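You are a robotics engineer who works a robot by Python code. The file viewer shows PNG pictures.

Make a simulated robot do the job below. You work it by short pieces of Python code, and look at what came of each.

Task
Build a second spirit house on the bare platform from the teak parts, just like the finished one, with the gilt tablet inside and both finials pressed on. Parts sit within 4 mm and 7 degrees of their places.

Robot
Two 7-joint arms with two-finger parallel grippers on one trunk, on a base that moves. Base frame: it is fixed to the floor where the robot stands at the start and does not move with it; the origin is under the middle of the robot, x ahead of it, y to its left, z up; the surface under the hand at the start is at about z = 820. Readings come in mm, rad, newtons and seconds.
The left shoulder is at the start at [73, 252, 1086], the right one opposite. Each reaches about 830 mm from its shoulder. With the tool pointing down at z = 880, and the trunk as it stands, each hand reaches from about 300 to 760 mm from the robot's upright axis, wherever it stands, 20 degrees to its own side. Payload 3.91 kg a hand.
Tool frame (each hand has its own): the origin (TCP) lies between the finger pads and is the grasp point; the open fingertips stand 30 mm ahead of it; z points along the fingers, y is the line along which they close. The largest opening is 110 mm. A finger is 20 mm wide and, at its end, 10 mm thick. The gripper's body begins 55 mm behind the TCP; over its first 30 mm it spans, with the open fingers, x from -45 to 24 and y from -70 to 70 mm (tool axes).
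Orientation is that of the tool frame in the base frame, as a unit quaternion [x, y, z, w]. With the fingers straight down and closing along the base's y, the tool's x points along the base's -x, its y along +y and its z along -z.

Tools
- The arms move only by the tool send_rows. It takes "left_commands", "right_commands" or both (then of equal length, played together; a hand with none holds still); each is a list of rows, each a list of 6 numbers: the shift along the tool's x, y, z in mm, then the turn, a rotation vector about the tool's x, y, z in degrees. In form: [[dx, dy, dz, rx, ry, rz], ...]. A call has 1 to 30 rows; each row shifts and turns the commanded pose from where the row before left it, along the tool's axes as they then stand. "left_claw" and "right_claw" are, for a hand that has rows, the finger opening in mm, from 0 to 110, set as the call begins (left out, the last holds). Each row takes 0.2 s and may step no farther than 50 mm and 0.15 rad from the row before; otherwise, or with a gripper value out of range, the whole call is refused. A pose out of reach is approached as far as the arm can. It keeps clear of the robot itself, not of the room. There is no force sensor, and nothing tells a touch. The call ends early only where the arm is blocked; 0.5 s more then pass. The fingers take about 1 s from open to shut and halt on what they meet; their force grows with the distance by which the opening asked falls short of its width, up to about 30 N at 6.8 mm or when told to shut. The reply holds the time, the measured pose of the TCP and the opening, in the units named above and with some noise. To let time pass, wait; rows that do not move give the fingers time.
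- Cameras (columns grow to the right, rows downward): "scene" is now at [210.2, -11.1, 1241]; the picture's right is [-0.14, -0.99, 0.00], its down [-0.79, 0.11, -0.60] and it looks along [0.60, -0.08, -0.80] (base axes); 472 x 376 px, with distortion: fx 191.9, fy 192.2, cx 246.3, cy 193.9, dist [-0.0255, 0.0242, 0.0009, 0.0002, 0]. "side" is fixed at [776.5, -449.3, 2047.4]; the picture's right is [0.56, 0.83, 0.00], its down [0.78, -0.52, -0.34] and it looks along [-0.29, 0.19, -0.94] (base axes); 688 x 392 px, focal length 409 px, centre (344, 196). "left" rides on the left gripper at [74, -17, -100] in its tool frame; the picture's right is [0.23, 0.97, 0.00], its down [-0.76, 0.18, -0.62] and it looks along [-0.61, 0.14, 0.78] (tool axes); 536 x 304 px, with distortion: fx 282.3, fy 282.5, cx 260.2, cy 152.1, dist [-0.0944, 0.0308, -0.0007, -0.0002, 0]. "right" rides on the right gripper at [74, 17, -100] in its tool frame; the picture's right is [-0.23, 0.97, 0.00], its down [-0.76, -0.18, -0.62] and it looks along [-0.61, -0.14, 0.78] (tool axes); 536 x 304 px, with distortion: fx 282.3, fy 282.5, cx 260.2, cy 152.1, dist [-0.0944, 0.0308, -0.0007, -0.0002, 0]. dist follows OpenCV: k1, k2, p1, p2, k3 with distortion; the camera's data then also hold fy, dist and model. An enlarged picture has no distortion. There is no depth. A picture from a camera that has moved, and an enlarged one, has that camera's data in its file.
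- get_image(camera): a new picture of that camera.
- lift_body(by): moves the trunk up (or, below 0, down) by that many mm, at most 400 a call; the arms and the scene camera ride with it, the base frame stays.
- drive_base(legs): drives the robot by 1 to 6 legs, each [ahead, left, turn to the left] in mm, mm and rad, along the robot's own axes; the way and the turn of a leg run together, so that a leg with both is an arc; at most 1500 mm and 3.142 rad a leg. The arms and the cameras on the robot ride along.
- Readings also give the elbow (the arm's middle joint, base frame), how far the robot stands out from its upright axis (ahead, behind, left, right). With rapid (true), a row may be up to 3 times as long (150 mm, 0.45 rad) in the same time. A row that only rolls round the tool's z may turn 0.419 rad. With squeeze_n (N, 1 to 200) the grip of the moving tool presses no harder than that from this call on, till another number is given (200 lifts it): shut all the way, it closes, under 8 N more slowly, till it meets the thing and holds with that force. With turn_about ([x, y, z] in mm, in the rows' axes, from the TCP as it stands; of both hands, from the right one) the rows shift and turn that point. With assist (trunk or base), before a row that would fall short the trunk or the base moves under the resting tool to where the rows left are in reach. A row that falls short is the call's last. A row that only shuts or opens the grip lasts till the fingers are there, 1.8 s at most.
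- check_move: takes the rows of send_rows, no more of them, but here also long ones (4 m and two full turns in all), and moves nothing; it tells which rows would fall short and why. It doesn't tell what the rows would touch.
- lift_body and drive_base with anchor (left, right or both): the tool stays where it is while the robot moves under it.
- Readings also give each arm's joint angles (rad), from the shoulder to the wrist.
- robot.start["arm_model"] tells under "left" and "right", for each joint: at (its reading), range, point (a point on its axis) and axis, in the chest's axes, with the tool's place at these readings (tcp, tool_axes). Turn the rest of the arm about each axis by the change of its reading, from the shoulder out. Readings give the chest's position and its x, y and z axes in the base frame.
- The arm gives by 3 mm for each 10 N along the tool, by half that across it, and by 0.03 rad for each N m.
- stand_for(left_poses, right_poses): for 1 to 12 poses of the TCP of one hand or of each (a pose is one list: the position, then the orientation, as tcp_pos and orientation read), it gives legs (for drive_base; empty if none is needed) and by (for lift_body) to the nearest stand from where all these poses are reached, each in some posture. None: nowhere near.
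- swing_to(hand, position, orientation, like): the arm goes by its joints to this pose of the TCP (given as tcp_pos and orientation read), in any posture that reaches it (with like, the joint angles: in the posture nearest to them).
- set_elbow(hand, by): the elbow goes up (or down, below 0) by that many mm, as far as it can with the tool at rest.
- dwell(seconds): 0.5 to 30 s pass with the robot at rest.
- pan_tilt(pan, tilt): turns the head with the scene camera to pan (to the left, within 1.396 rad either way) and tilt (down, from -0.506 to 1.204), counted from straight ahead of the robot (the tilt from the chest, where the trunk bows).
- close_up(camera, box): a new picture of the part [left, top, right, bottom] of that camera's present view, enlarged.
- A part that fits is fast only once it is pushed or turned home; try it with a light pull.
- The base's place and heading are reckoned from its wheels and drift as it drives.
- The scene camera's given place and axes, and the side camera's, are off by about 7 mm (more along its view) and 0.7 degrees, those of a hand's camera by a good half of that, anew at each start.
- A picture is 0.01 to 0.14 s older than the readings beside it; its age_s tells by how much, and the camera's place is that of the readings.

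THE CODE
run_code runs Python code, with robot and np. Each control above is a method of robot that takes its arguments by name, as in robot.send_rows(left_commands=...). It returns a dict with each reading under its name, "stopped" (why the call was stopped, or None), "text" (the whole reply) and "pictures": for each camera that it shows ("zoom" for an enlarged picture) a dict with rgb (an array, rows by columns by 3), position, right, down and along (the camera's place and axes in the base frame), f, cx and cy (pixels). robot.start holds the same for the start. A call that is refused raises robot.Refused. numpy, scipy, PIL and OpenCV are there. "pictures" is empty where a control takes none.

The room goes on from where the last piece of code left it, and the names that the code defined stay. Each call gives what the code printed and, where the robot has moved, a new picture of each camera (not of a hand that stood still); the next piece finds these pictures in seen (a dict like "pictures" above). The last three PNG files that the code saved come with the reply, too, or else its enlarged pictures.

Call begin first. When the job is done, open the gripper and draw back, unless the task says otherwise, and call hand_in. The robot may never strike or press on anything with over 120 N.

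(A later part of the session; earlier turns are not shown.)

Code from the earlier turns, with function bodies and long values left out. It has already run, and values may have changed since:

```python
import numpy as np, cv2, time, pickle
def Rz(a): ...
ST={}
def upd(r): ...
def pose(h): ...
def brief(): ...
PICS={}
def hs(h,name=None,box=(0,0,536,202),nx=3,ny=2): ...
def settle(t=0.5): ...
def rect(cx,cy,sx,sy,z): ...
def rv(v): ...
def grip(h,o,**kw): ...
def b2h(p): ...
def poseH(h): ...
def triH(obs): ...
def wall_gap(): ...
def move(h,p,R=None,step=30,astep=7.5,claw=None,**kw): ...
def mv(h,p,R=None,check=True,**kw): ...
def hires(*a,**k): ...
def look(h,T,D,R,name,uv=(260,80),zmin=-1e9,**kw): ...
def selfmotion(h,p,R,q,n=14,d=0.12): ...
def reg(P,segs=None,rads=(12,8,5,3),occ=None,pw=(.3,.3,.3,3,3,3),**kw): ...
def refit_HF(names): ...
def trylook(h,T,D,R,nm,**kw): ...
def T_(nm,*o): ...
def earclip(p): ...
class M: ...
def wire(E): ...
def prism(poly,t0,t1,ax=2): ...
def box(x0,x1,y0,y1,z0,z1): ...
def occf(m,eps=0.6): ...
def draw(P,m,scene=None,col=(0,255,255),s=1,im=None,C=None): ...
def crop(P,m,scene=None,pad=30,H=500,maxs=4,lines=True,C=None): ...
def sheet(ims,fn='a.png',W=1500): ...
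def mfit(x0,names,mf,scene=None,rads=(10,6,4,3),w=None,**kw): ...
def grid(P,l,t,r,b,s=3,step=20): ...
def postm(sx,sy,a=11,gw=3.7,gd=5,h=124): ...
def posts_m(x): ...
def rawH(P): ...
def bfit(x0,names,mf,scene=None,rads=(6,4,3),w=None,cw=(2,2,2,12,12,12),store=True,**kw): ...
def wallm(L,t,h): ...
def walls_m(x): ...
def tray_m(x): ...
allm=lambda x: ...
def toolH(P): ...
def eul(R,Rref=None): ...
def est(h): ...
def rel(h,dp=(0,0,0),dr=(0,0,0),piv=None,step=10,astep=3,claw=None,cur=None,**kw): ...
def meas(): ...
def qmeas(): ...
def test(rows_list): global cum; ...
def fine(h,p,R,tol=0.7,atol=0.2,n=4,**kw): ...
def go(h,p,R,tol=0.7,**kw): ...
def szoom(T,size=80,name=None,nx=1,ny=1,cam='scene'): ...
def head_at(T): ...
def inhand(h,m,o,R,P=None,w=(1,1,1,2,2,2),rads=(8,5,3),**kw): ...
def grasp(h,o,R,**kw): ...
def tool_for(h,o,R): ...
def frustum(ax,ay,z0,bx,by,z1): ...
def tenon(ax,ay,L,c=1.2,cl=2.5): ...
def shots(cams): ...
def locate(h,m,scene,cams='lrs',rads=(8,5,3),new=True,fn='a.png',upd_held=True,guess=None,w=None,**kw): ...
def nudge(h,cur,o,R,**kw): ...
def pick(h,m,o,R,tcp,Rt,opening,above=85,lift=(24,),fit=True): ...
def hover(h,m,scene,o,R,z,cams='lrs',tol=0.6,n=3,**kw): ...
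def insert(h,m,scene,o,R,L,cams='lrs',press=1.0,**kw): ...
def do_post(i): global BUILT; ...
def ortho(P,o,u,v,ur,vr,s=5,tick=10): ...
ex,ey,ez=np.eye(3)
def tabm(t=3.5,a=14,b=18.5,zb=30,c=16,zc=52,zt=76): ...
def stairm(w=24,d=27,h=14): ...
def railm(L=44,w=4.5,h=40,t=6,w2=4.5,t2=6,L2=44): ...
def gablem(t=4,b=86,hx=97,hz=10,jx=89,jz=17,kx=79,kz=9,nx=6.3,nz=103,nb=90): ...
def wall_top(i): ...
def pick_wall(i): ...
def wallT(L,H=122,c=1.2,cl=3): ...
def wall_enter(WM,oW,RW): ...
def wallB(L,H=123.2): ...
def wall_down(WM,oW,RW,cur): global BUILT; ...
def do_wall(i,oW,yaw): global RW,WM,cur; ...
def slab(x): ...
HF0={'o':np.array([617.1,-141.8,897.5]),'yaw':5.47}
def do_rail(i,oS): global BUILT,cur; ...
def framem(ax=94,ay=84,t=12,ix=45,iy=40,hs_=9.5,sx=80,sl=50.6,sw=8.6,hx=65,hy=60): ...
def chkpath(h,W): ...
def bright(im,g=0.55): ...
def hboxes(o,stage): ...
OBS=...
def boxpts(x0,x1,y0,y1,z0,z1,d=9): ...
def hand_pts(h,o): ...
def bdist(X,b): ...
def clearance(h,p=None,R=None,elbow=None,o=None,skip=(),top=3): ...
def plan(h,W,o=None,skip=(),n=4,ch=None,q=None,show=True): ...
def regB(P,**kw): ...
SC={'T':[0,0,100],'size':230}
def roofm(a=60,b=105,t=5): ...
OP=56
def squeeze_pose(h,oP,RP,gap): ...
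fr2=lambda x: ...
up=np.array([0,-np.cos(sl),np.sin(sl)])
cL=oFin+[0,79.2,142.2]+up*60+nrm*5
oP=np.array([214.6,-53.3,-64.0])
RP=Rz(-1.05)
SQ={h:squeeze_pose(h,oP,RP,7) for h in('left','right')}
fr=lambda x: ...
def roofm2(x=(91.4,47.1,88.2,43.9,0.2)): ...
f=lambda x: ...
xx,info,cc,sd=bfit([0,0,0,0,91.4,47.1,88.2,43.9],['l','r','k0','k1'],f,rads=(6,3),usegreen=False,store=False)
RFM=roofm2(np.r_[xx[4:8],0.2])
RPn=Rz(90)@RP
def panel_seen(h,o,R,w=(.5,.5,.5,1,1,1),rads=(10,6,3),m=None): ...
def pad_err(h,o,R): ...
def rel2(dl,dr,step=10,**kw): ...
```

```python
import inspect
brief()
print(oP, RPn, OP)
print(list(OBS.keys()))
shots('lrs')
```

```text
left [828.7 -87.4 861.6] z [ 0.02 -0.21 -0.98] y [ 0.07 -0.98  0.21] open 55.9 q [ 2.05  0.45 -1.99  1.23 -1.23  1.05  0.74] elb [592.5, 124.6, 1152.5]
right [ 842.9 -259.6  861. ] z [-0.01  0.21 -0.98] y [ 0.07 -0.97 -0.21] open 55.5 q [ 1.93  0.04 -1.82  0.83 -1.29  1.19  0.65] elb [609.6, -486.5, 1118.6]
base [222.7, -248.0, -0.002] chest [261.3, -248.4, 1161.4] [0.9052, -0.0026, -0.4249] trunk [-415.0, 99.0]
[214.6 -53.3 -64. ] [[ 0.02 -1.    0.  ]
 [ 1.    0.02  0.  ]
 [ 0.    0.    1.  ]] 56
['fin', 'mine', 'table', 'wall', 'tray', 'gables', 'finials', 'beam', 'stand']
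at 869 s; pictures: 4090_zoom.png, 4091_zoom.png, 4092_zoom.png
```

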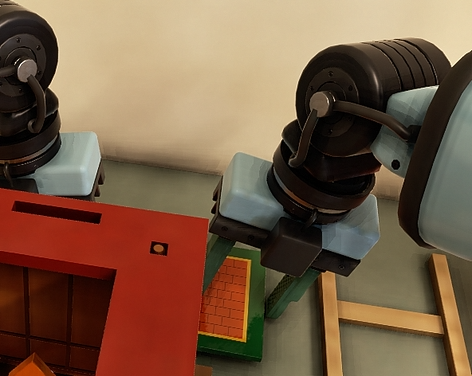

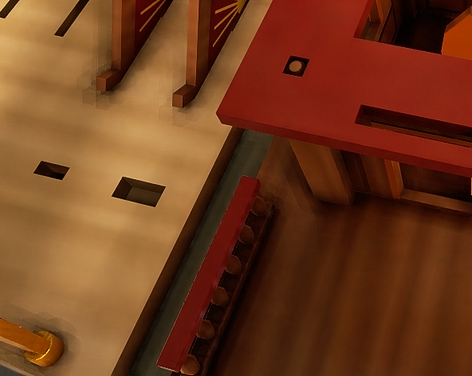

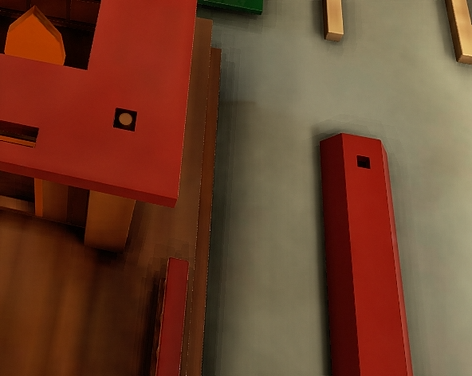

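```python
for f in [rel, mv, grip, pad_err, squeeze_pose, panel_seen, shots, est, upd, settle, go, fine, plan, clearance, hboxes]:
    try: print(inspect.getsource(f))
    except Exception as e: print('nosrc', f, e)
print(SC)
for h in ('left','right'): print(h, poseH(h), pad_err(h,oP,RPn))
sheet([PICS[k]['rgb'] for k in list(PICS)[-3:]])
```

```text
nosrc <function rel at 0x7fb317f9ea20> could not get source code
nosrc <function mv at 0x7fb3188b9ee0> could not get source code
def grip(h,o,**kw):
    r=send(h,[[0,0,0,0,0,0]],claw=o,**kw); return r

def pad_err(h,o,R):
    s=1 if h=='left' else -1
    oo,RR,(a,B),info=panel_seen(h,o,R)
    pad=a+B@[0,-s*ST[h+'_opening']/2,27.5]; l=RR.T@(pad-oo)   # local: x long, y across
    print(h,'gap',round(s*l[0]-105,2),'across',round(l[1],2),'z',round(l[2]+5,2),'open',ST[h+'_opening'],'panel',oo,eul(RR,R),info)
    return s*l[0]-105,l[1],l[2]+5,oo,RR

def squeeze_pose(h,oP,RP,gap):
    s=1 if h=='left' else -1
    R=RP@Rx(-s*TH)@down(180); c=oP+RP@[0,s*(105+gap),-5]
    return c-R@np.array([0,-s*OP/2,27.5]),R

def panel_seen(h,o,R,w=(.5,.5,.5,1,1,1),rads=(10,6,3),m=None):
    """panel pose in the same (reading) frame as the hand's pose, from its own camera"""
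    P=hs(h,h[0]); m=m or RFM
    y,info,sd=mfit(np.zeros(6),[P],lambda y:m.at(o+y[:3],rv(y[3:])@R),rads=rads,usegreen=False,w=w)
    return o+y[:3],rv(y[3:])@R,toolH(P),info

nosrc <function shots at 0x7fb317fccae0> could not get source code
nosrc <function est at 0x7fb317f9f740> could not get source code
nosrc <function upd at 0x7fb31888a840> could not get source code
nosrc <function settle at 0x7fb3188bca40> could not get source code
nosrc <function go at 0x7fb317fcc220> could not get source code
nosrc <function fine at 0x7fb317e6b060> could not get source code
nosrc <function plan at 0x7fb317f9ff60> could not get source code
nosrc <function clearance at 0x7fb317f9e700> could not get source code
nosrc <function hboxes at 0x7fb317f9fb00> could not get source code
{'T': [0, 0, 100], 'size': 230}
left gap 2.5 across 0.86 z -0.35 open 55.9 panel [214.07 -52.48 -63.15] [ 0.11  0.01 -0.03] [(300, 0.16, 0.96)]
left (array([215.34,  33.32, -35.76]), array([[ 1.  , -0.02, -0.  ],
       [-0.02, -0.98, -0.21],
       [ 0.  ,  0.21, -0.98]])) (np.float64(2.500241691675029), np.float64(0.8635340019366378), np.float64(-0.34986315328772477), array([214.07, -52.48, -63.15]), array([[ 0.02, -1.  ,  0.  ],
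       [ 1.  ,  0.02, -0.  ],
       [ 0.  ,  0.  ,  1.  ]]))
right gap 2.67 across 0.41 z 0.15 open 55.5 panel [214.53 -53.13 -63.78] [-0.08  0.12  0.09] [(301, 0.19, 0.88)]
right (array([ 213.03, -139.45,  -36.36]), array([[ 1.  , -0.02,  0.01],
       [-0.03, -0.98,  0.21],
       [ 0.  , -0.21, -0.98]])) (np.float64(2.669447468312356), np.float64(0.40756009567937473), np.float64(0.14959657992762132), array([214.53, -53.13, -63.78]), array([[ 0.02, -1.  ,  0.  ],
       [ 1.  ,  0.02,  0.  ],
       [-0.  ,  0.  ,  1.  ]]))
at 869 s; pictures: a.png
```

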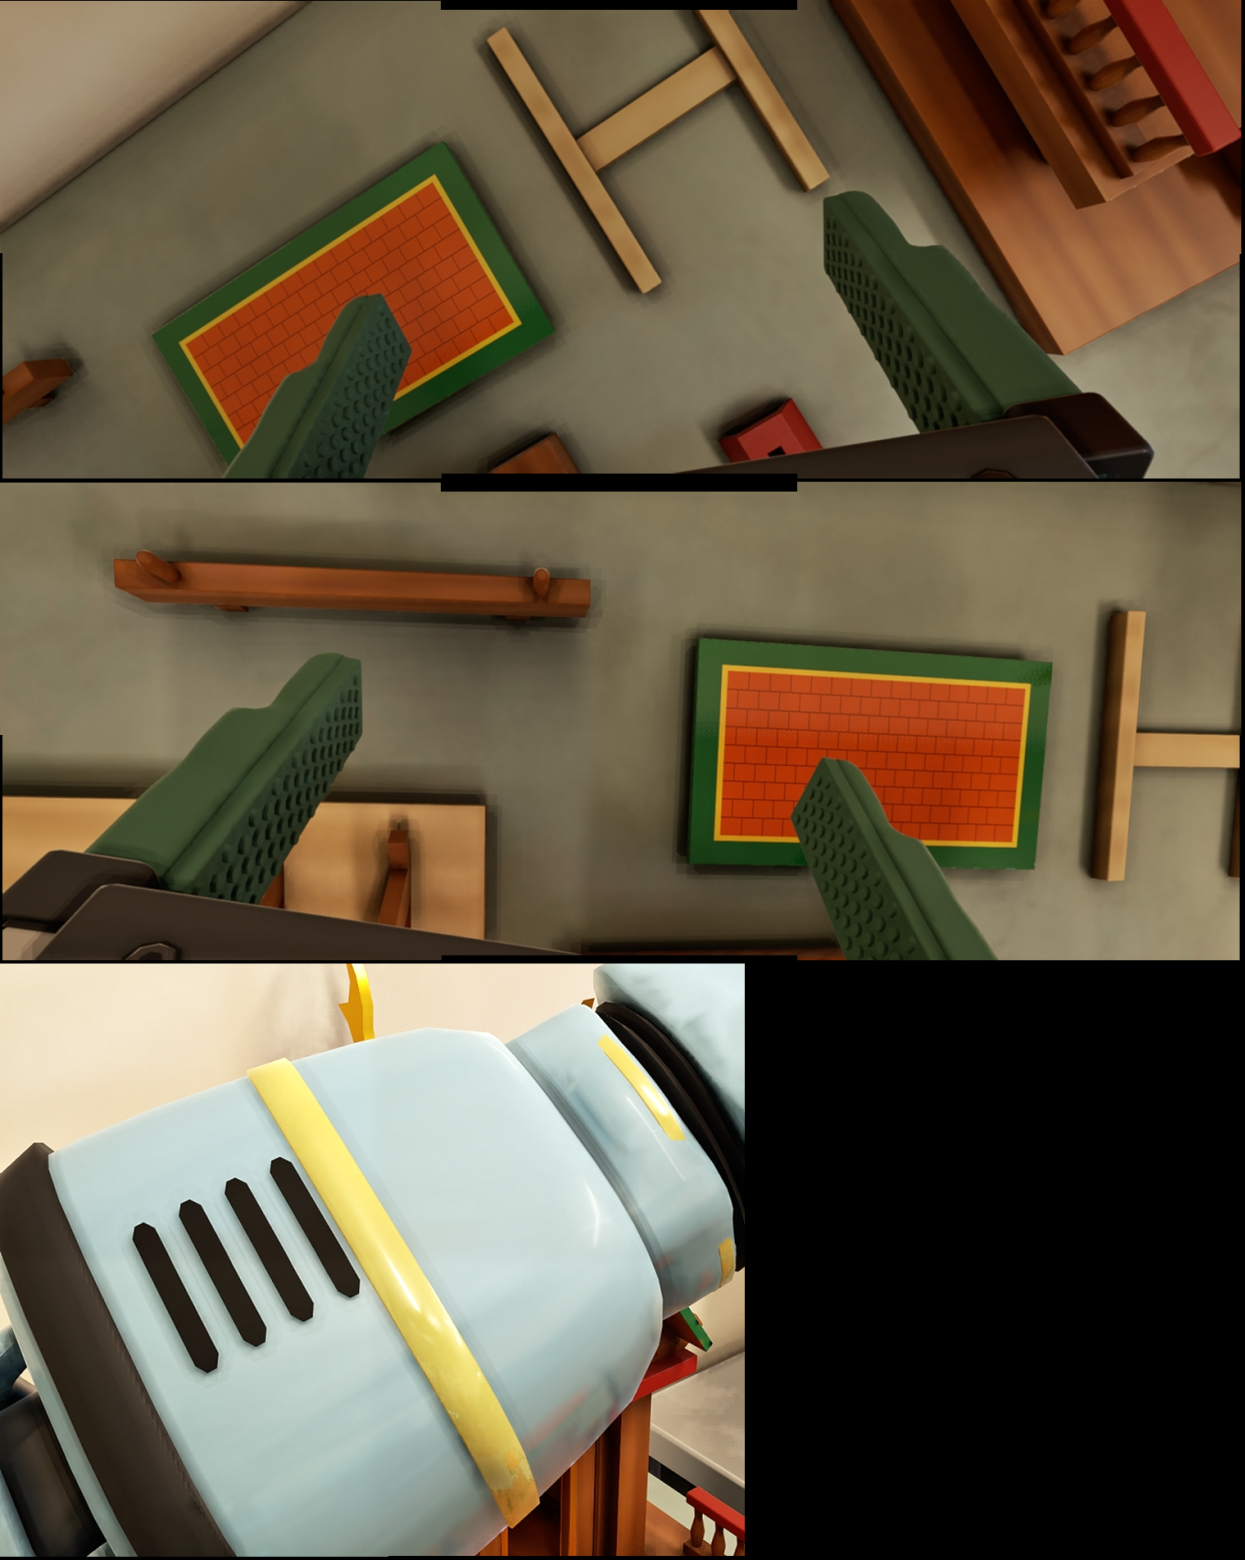

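```python
print(est('left')); print(poseH('left')); print(pose('left'))
u=RPn[:,0]; print(u)
sheet([PICS['l']['rgb'],PICS['r']['rgb']])
```

```text
(array([214.73,  33.43, -35.58]), array([[ 1.  , -0.02, -0.  ],
       [-0.02, -0.98, -0.21],
       [ 0.  ,  0.21, -0.98]]))
(array([215.34,  33.32, -35.76]), array([[ 1.  , -0.02, -0.  ],
       [-0.02, -0.98, -0.21],
       [ 0.  ,  0.21, -0.98]]))
(array([828.7, -87.4, 861.6]), array([[ 1.  ,  0.07,  0.02],
       [ 0.07, -0.98, -0.21],
       [ 0.  ,  0.21, -0.98]]))
[0.02 1.   0.  ]
at 869 s; pictures: a.png
```

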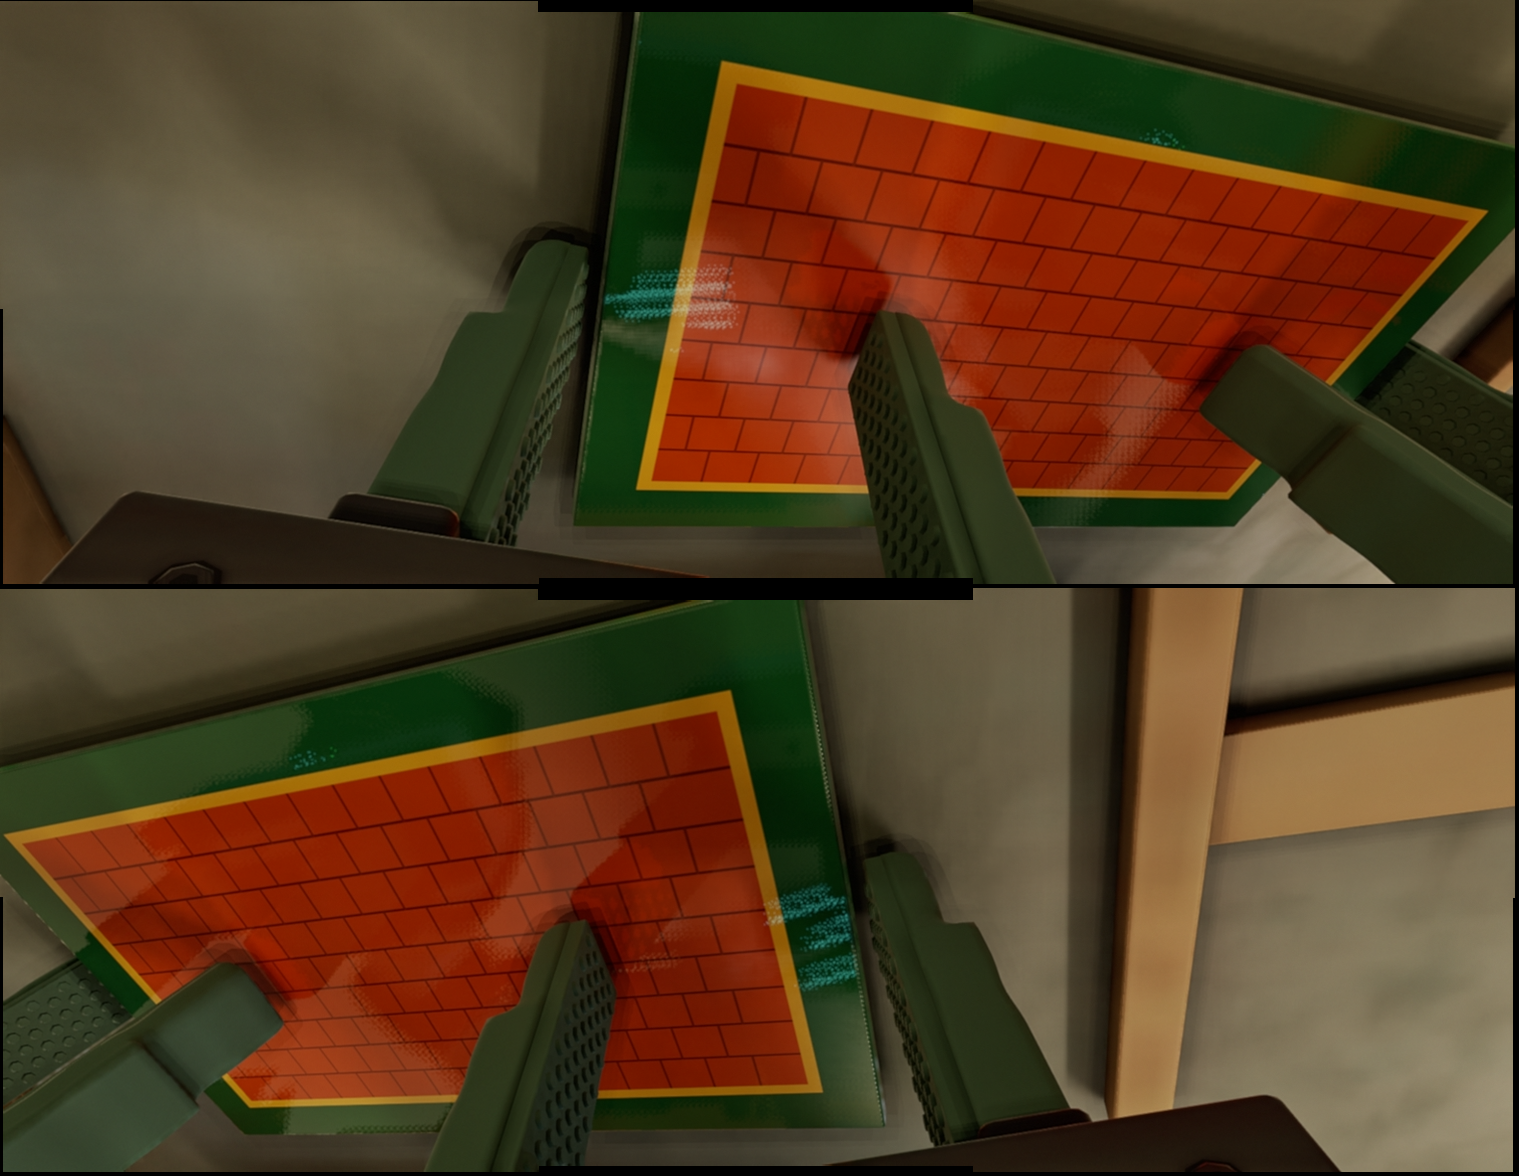

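```python
u=RPn[:,0]
r=rel2(-u*2.5,u*2.7,step=2); r=upd(robot.dwell(seconds=0.5))
print(ST['left_opening'],ST['right_opening'],poseH('left')[0],poseH('right')[0])
for k in range(2):
    r=rel2(-u*1.6,u*1.6,step=2); r=upd(robot.dwell(seconds=0.5))
    print(ST['left_opening'],ST['right_opening'],poseH('left')[0],poseH('right')[0])
for h in ('left','right'): pad_err(h,oP,RPn)
sheet([PICS['l']['rgb'],PICS['r']['rgb']])
```

```text
56.2 55.6 [215.25  30.32 -36.26] [ 213.09 -135.74  -37.06]
56.4 56.3 [216.23  30.02 -35.06] [ 212.34 -136.17  -36.86]
56.9 56.7 [216.29  29.61 -34.56] [ 212.76 -135.    -36.96]
left gap 0.03 across 0.46 z -0.21 open 56.9 panel [214.19 -52.1  -62.32] [ 0.14  0.08 -0.03] [(301, 0.17, 0.97)]
right gap 0.05 across -0.0 z -0.53 open 56.7 panel [214.41 -52.63 -63.6 ] [-0.04  0.11  0.05] [(293, 0.18, 0.91)]
at 873 s; pictures: scene, right, side, a.png
```

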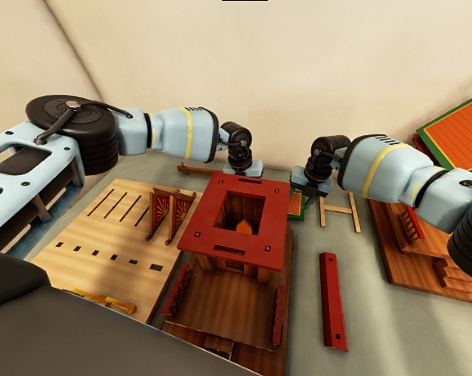

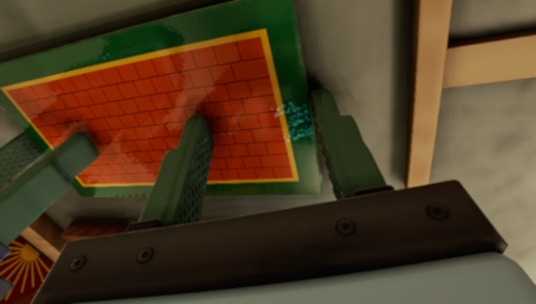

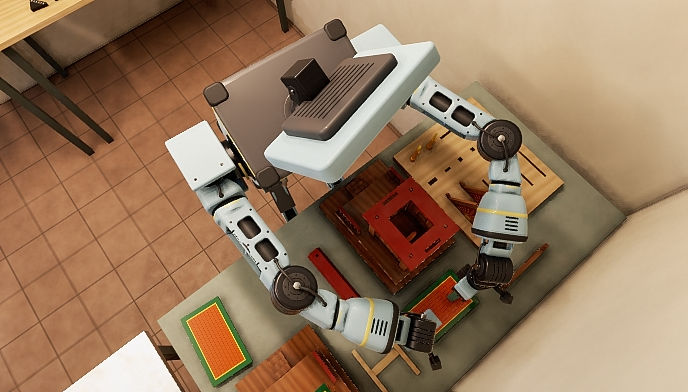

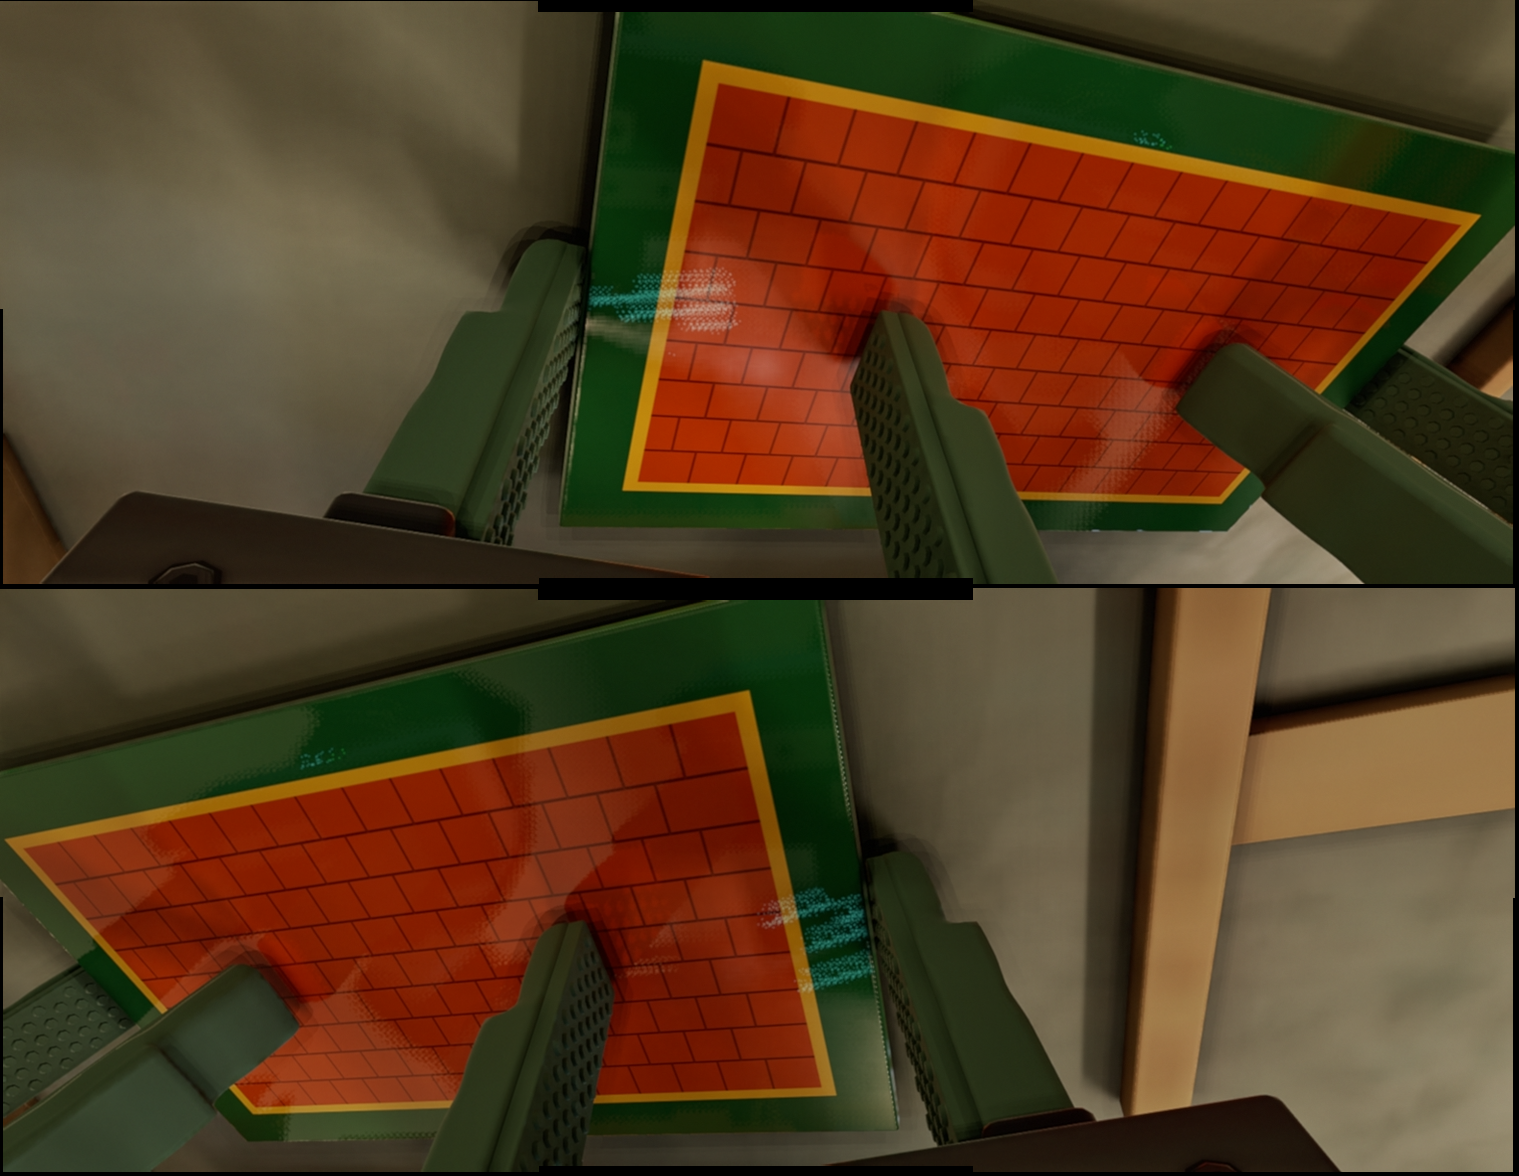

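```python
r=rel2(-u*1.6,u*1.6,step=2); r=upd(robot.dwell(seconds=0.5))
print(ST['left_opening'],ST['right_opening'],poseH('left')[0],poseH('right')[0])
r=rel2([0,0,15],[0,0,15],step=2.5); r=upd(robot.dwell(seconds=0.5))
print(ST['left_opening'],ST['right_opening'],poseH('left')[0],poseH('right')[0])
for h in ('left','right'): pad_err(h,oP+[0,0,15],RPn)
sheet([PICS['l']['rgb'],PICS['r']['rgb']])
```

```text
57.0 57.3 [215.37  29.5  -37.06] [ 213.07 -134.83  -36.46]
57.3 56.7 [216.52  29.89 -20.76] [ 212.6  -133.48  -20.86]
left gap -0.01 across 0.47 z -0.26 open 57.3 panel [215.52 -52.61 -48.56] [ 0.28  0.04 -0.06] [(302, 0.17, 0.96)]
right gap -3.43 across 0.17 z -0.77 open 56.7 panel [214.7  -54.35 -47.13] [ 0.38 -0.62 -0.23] [(265, 0.33, 0.89)]
at 876 s; pictures: scene, right, left, side, a.png
```

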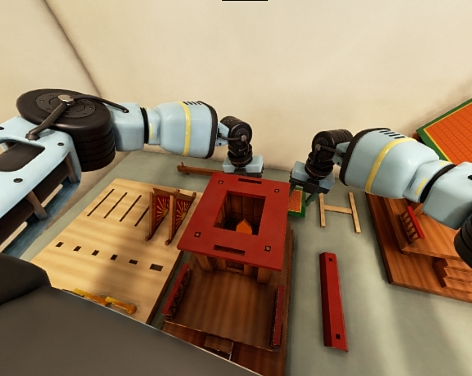

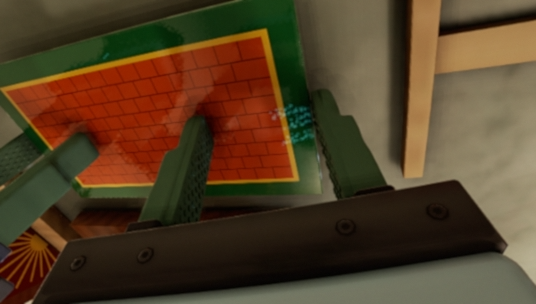

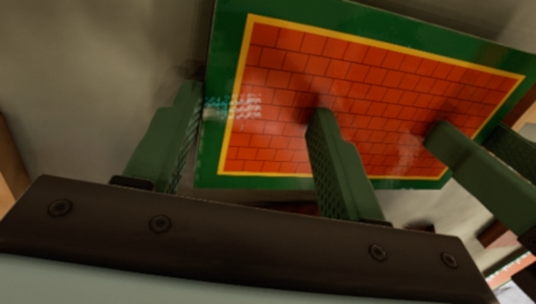

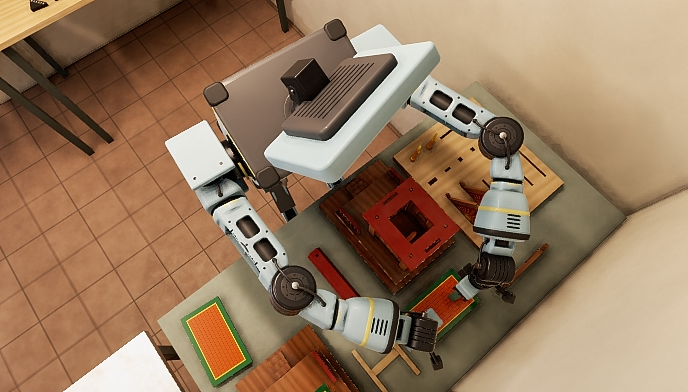

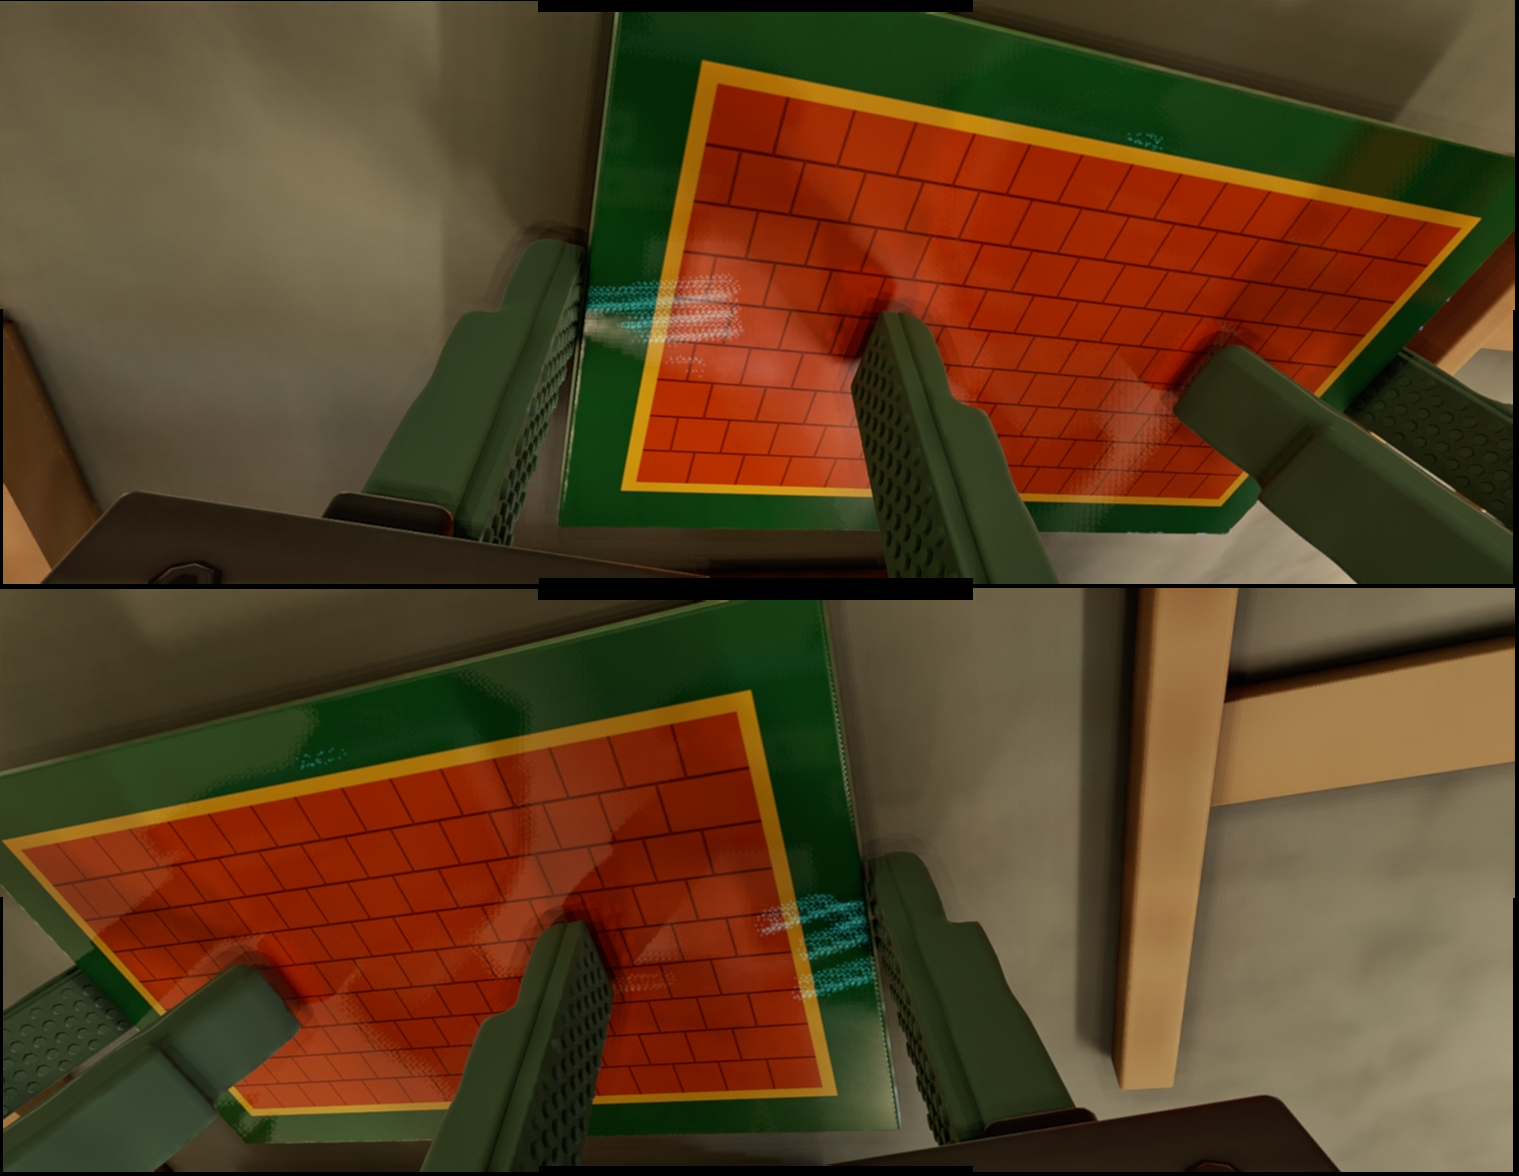

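```python
def st2(): 
    l,r_=poseH('left')[0],poseH('right')[0]
    print(ST['left_opening'],ST['right_opening'],l,r_,'dist',round(np.linalg.norm(l-r_),1),'elb',b2h(ST['left_elbow']) if 'left_elbow' in ST else '')
for k in range(2):
    r=rel2([0,0,40],[0,0,40],step=5); st2()
def pguess():
    l,r_=poseH('left')[0],poseH('right')[0]
    return (l+r_)/2+[0,0,-27.2]
for h in ('left','right'): pad_err(h,pguess(),RPn)
sheet([PICS['l']['rgb'],PICS['r']['rgb']])
```

```text
57.3 56.8 [217.19  28.52  19.54] [ 213.4  -135.66   18.24] dist 164.2 elb [ -0.69 270.63 284.74]
57.5 57.1 [215.81  29.86  58.04] [ 214.21 -135.54   58.84] dist 165.4 elb [ -3.45 276.42 301.44]
left gap 0.03 across 0.45 z -0.24 open 57.5 panel [214.49 -52.45  31.75] [-0.24 -0.03 -0.12] [(303, 0.16, 0.92)]
right gap -0.09 across -0.0 z -0.54 open 57.1 panel [216.04 -53.34  31.45] [-0.44  0.11 -0.15] [(296, 0.16, 0.93)]
at 880 s; pictures: scene, right, left, side, a.png
```

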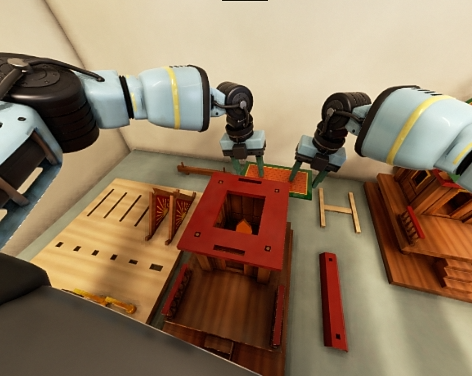

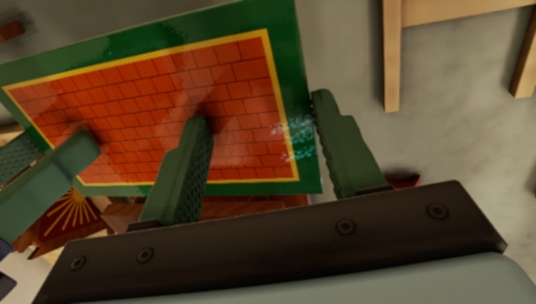

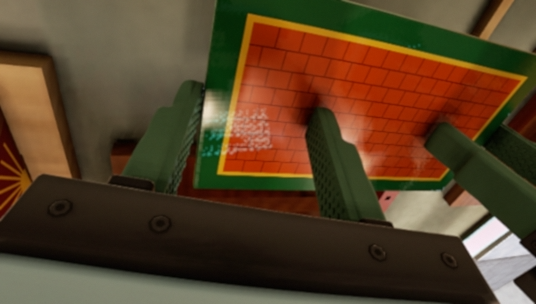

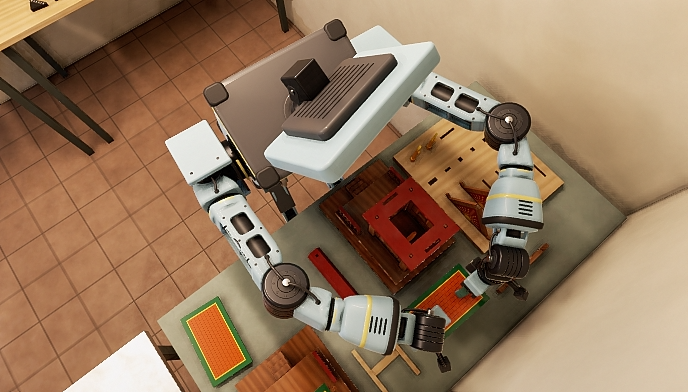

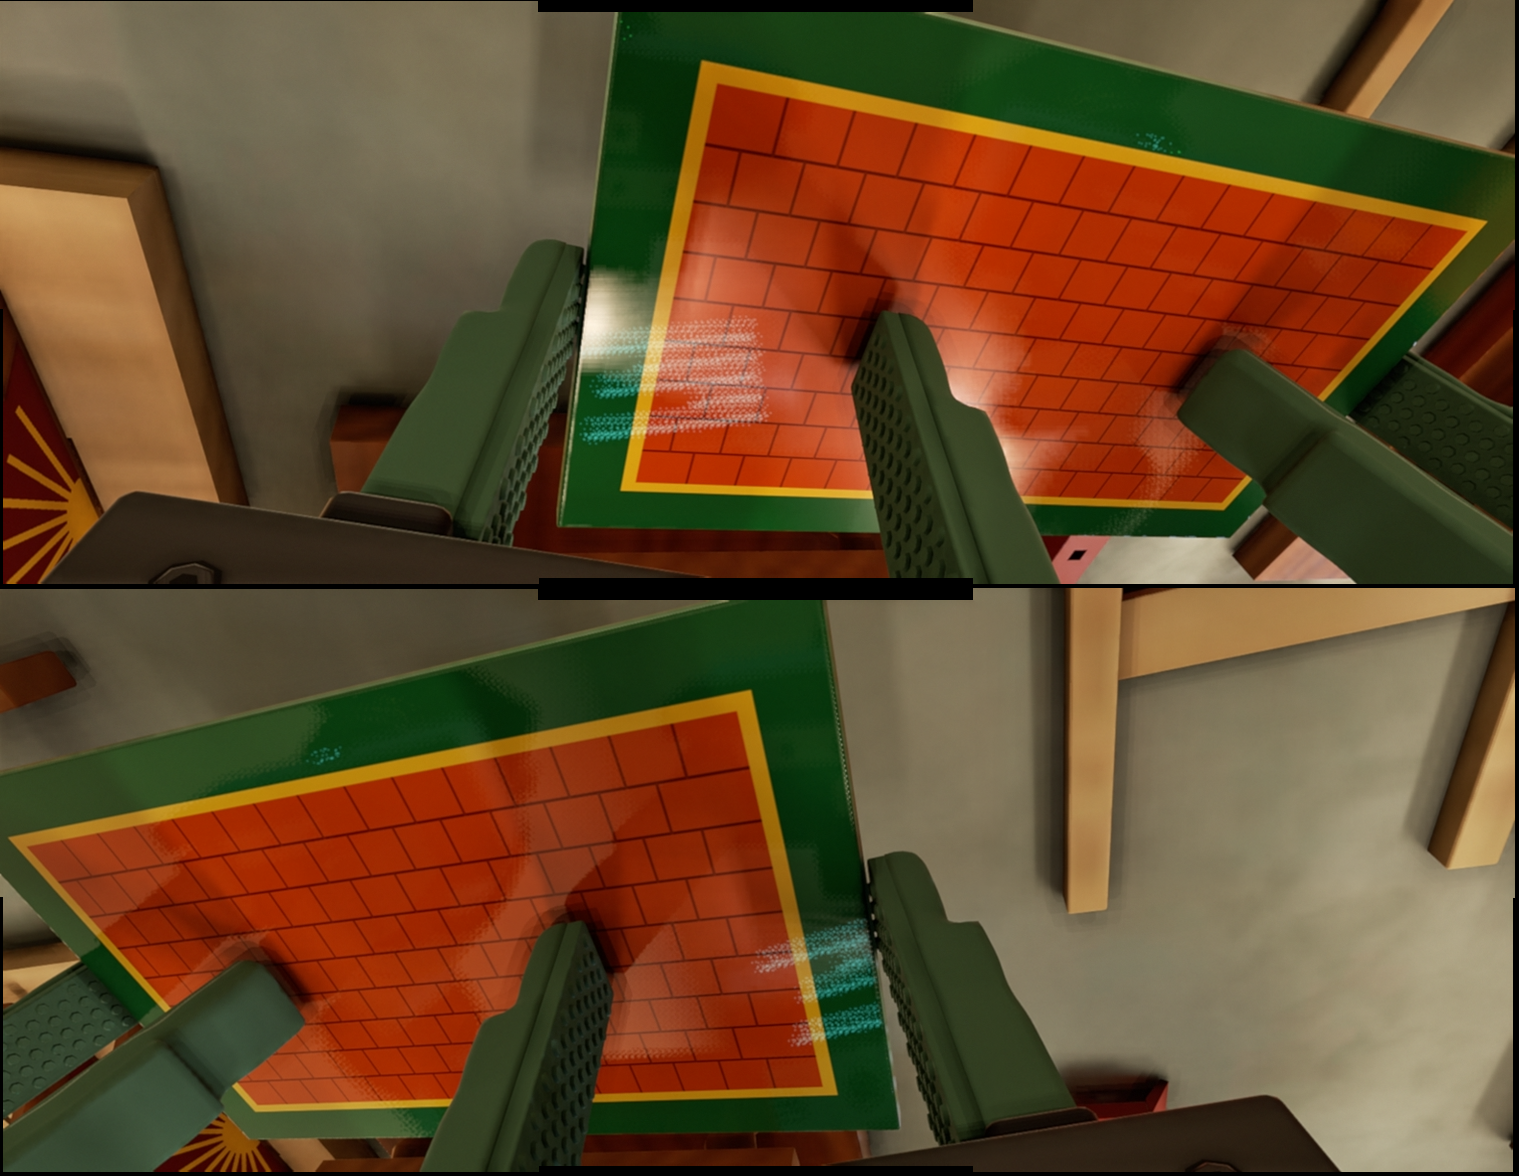

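```python
for k in range(3):
    r=rel2([0,0,45],[0,0,45],step=5); st2()
e=[pad_err(h,pguess(),RPn) for h in ('left','right')]
assert all(abs(x[0])<1.5 and abs(x[2])<1.5 for x in e)
for k in range(4):
    d=np.array([-215,52.5,0])/4
    r=rel2(d,d,step=5); st2()
    assert ST['left_opening']+ST['right_opening']>112.6
e=[pad_err(h,pguess(),RPn) for h in ('left','right')]
sheet([PICS['l']['rgb'],PICS['r']['rgb']])
```

```text
57.1 56.8 [215.08  29.63 103.94] [ 213.19 -134.64  103.94] dist 164.3 elb [-12.07 276.64 327.94]
56.8 56.7 [215.47  29.49 149.44] [ 213.07 -135.93  148.24] dist 165.4 elb [-13.32 275.16 347.24]
56.8 56.7 [215.74  30.17 195.44] [ 212.53 -135.28  195.04] dist 165.5 elb [-19.89 267.45 362.94]
left gap -0.07 across 0.46 z -0.27 open 56.8 panel [214.63 -52.12 167.9 ] [ 0.34  0.12 -0.08] [(310, 0.18, 0.9)]
right gap -0.06 across 0.01 z -0.63 open 56.7 panel [214.64 -53.1  167.76] [ 0.07  0.2  -0.03] [(301, 0.17, 0.92)]
57.3 56.8 [163.21  41.84 194.84] [ 158.56 -122.97  192.34] dist 164.9 elb [-40.37 313.61 378.74]
57.1 56.7 [108.48  56.73 194.34] [ 105.27 -107.71  194.94] dist 164.5 elb [-68.44 350.86 381.54]
57.2 56.9 [ 54.14  69.38 195.34] [ 51.86 -94.76 193.54] dist 164.2 elb [-87.16 383.   381.04]
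57.1 56.9 [  0.91  82.02 196.34] [ -3.01 -82.46 194.04] dist 164.5 elb [-115.49  404.    379.04]
left gap -0.01 across 0.41 z -0.14 open 57.1 panel [ -0.74  -0.08 167.58] [ 0.31  0.01 -0.13] [(307, 0.13, 0.93)]
right gap -0.1 across 0.01 z -0.63 open 56.9 panel [ -1.12  -0.5  166.99] [ 0.13 -0.03 -0.08] [(304, 0.17, 0.92)]
at 898 s; pictures: scene, right, left, side, a.png
```

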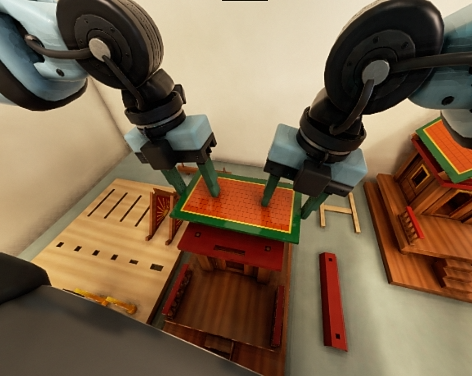

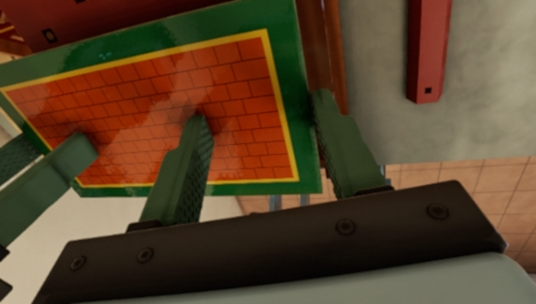

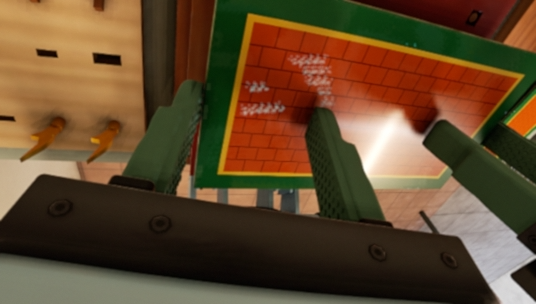

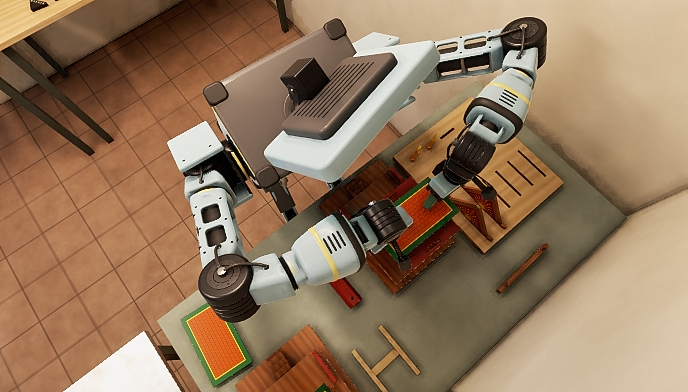

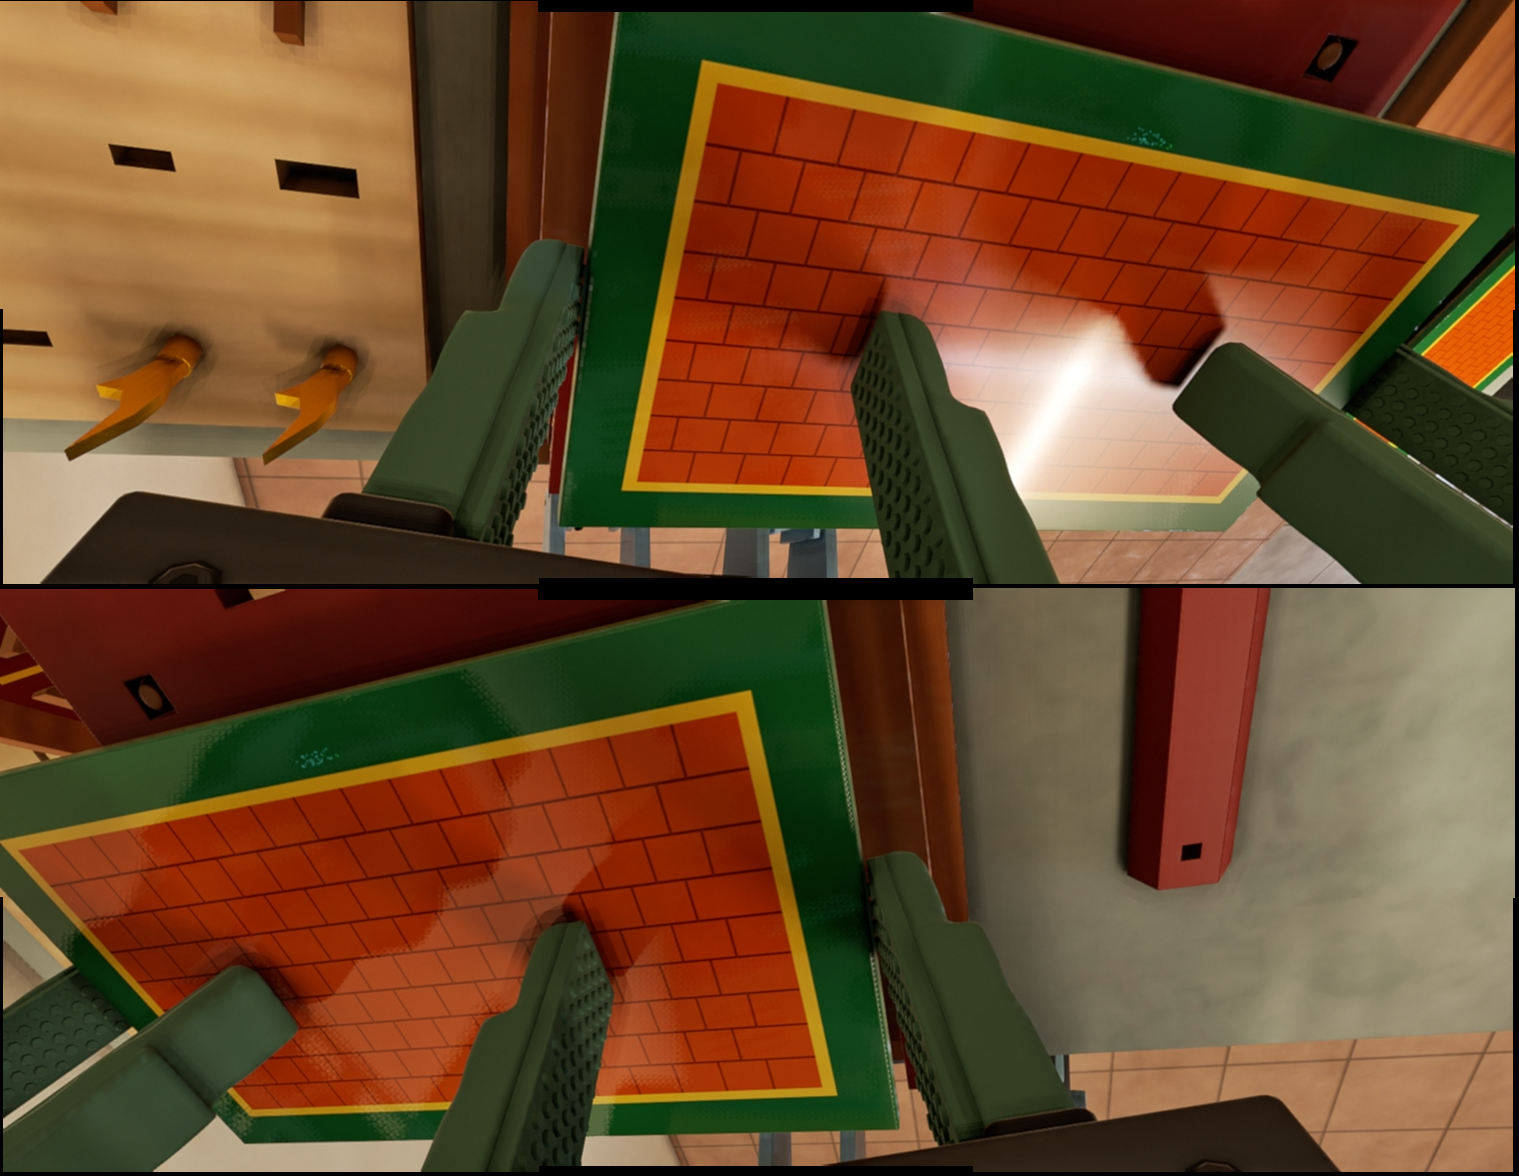

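```python
d=np.array([1,-4,-16.]); rel2(d,d,step=4); upd(robot.dwell(seconds=0.5)); st2()
e=[pad_err(h,pguess(),RPn) for h in ('left','right')]
z=(e[0][3][2]+e[1][3][2])/2; print('z',z)
d=np.array([0,0,144.6-z]); rel2(d,d,step=1.5); upd(robot.dwell(seconds=0.5)); st2()
e=[pad_err(h,pguess(),RPn) for h in ('left','right')]
P=szoom([0,0,140],260,'s',2,2)
sheet([P['rgb']])
```

```text
57.3 57.3 [  0.31  78.96 179.34] [ -1.65 -85.   178.04] dist 164.0 elb [-110.24  405.3   377.64]
left gap 0.0 across 0.4 z -0.15 open 57.3 panel [ -0.2   -3.6  151.75] [0.3  0.07 0.13] [(298, 0.13, 0.95)]
right gap -0.01 across 0.06 z -0.81 open 57.3 panel [ -0.35  -3.54 150.67] [-0.04  0.01  0.1 ] [(302, 0.18, 0.94)]
z 151.21044205445867
57.0 56.6 [  2.09  78.69 175.14] [ -2.77 -85.2  174.24] dist 164.0 elb [-104.35  406.95  372.74]
left gap -0.67 across 0.37 z -3.73 open 57.0 panel [  0.33  -3.95 149.92] [ 0.04  0.06 -0.13] [(299, 0.13, 0.94)]
right gap -0.82 across 0.42 z -3.91 open 56.6 panel [  0.08  -3.79 149.72] [-0.19  0.13 -0.09] [(293, 0.17, 0.92)]
at 901 s; pictures: scene, right, left, side, a.png
```

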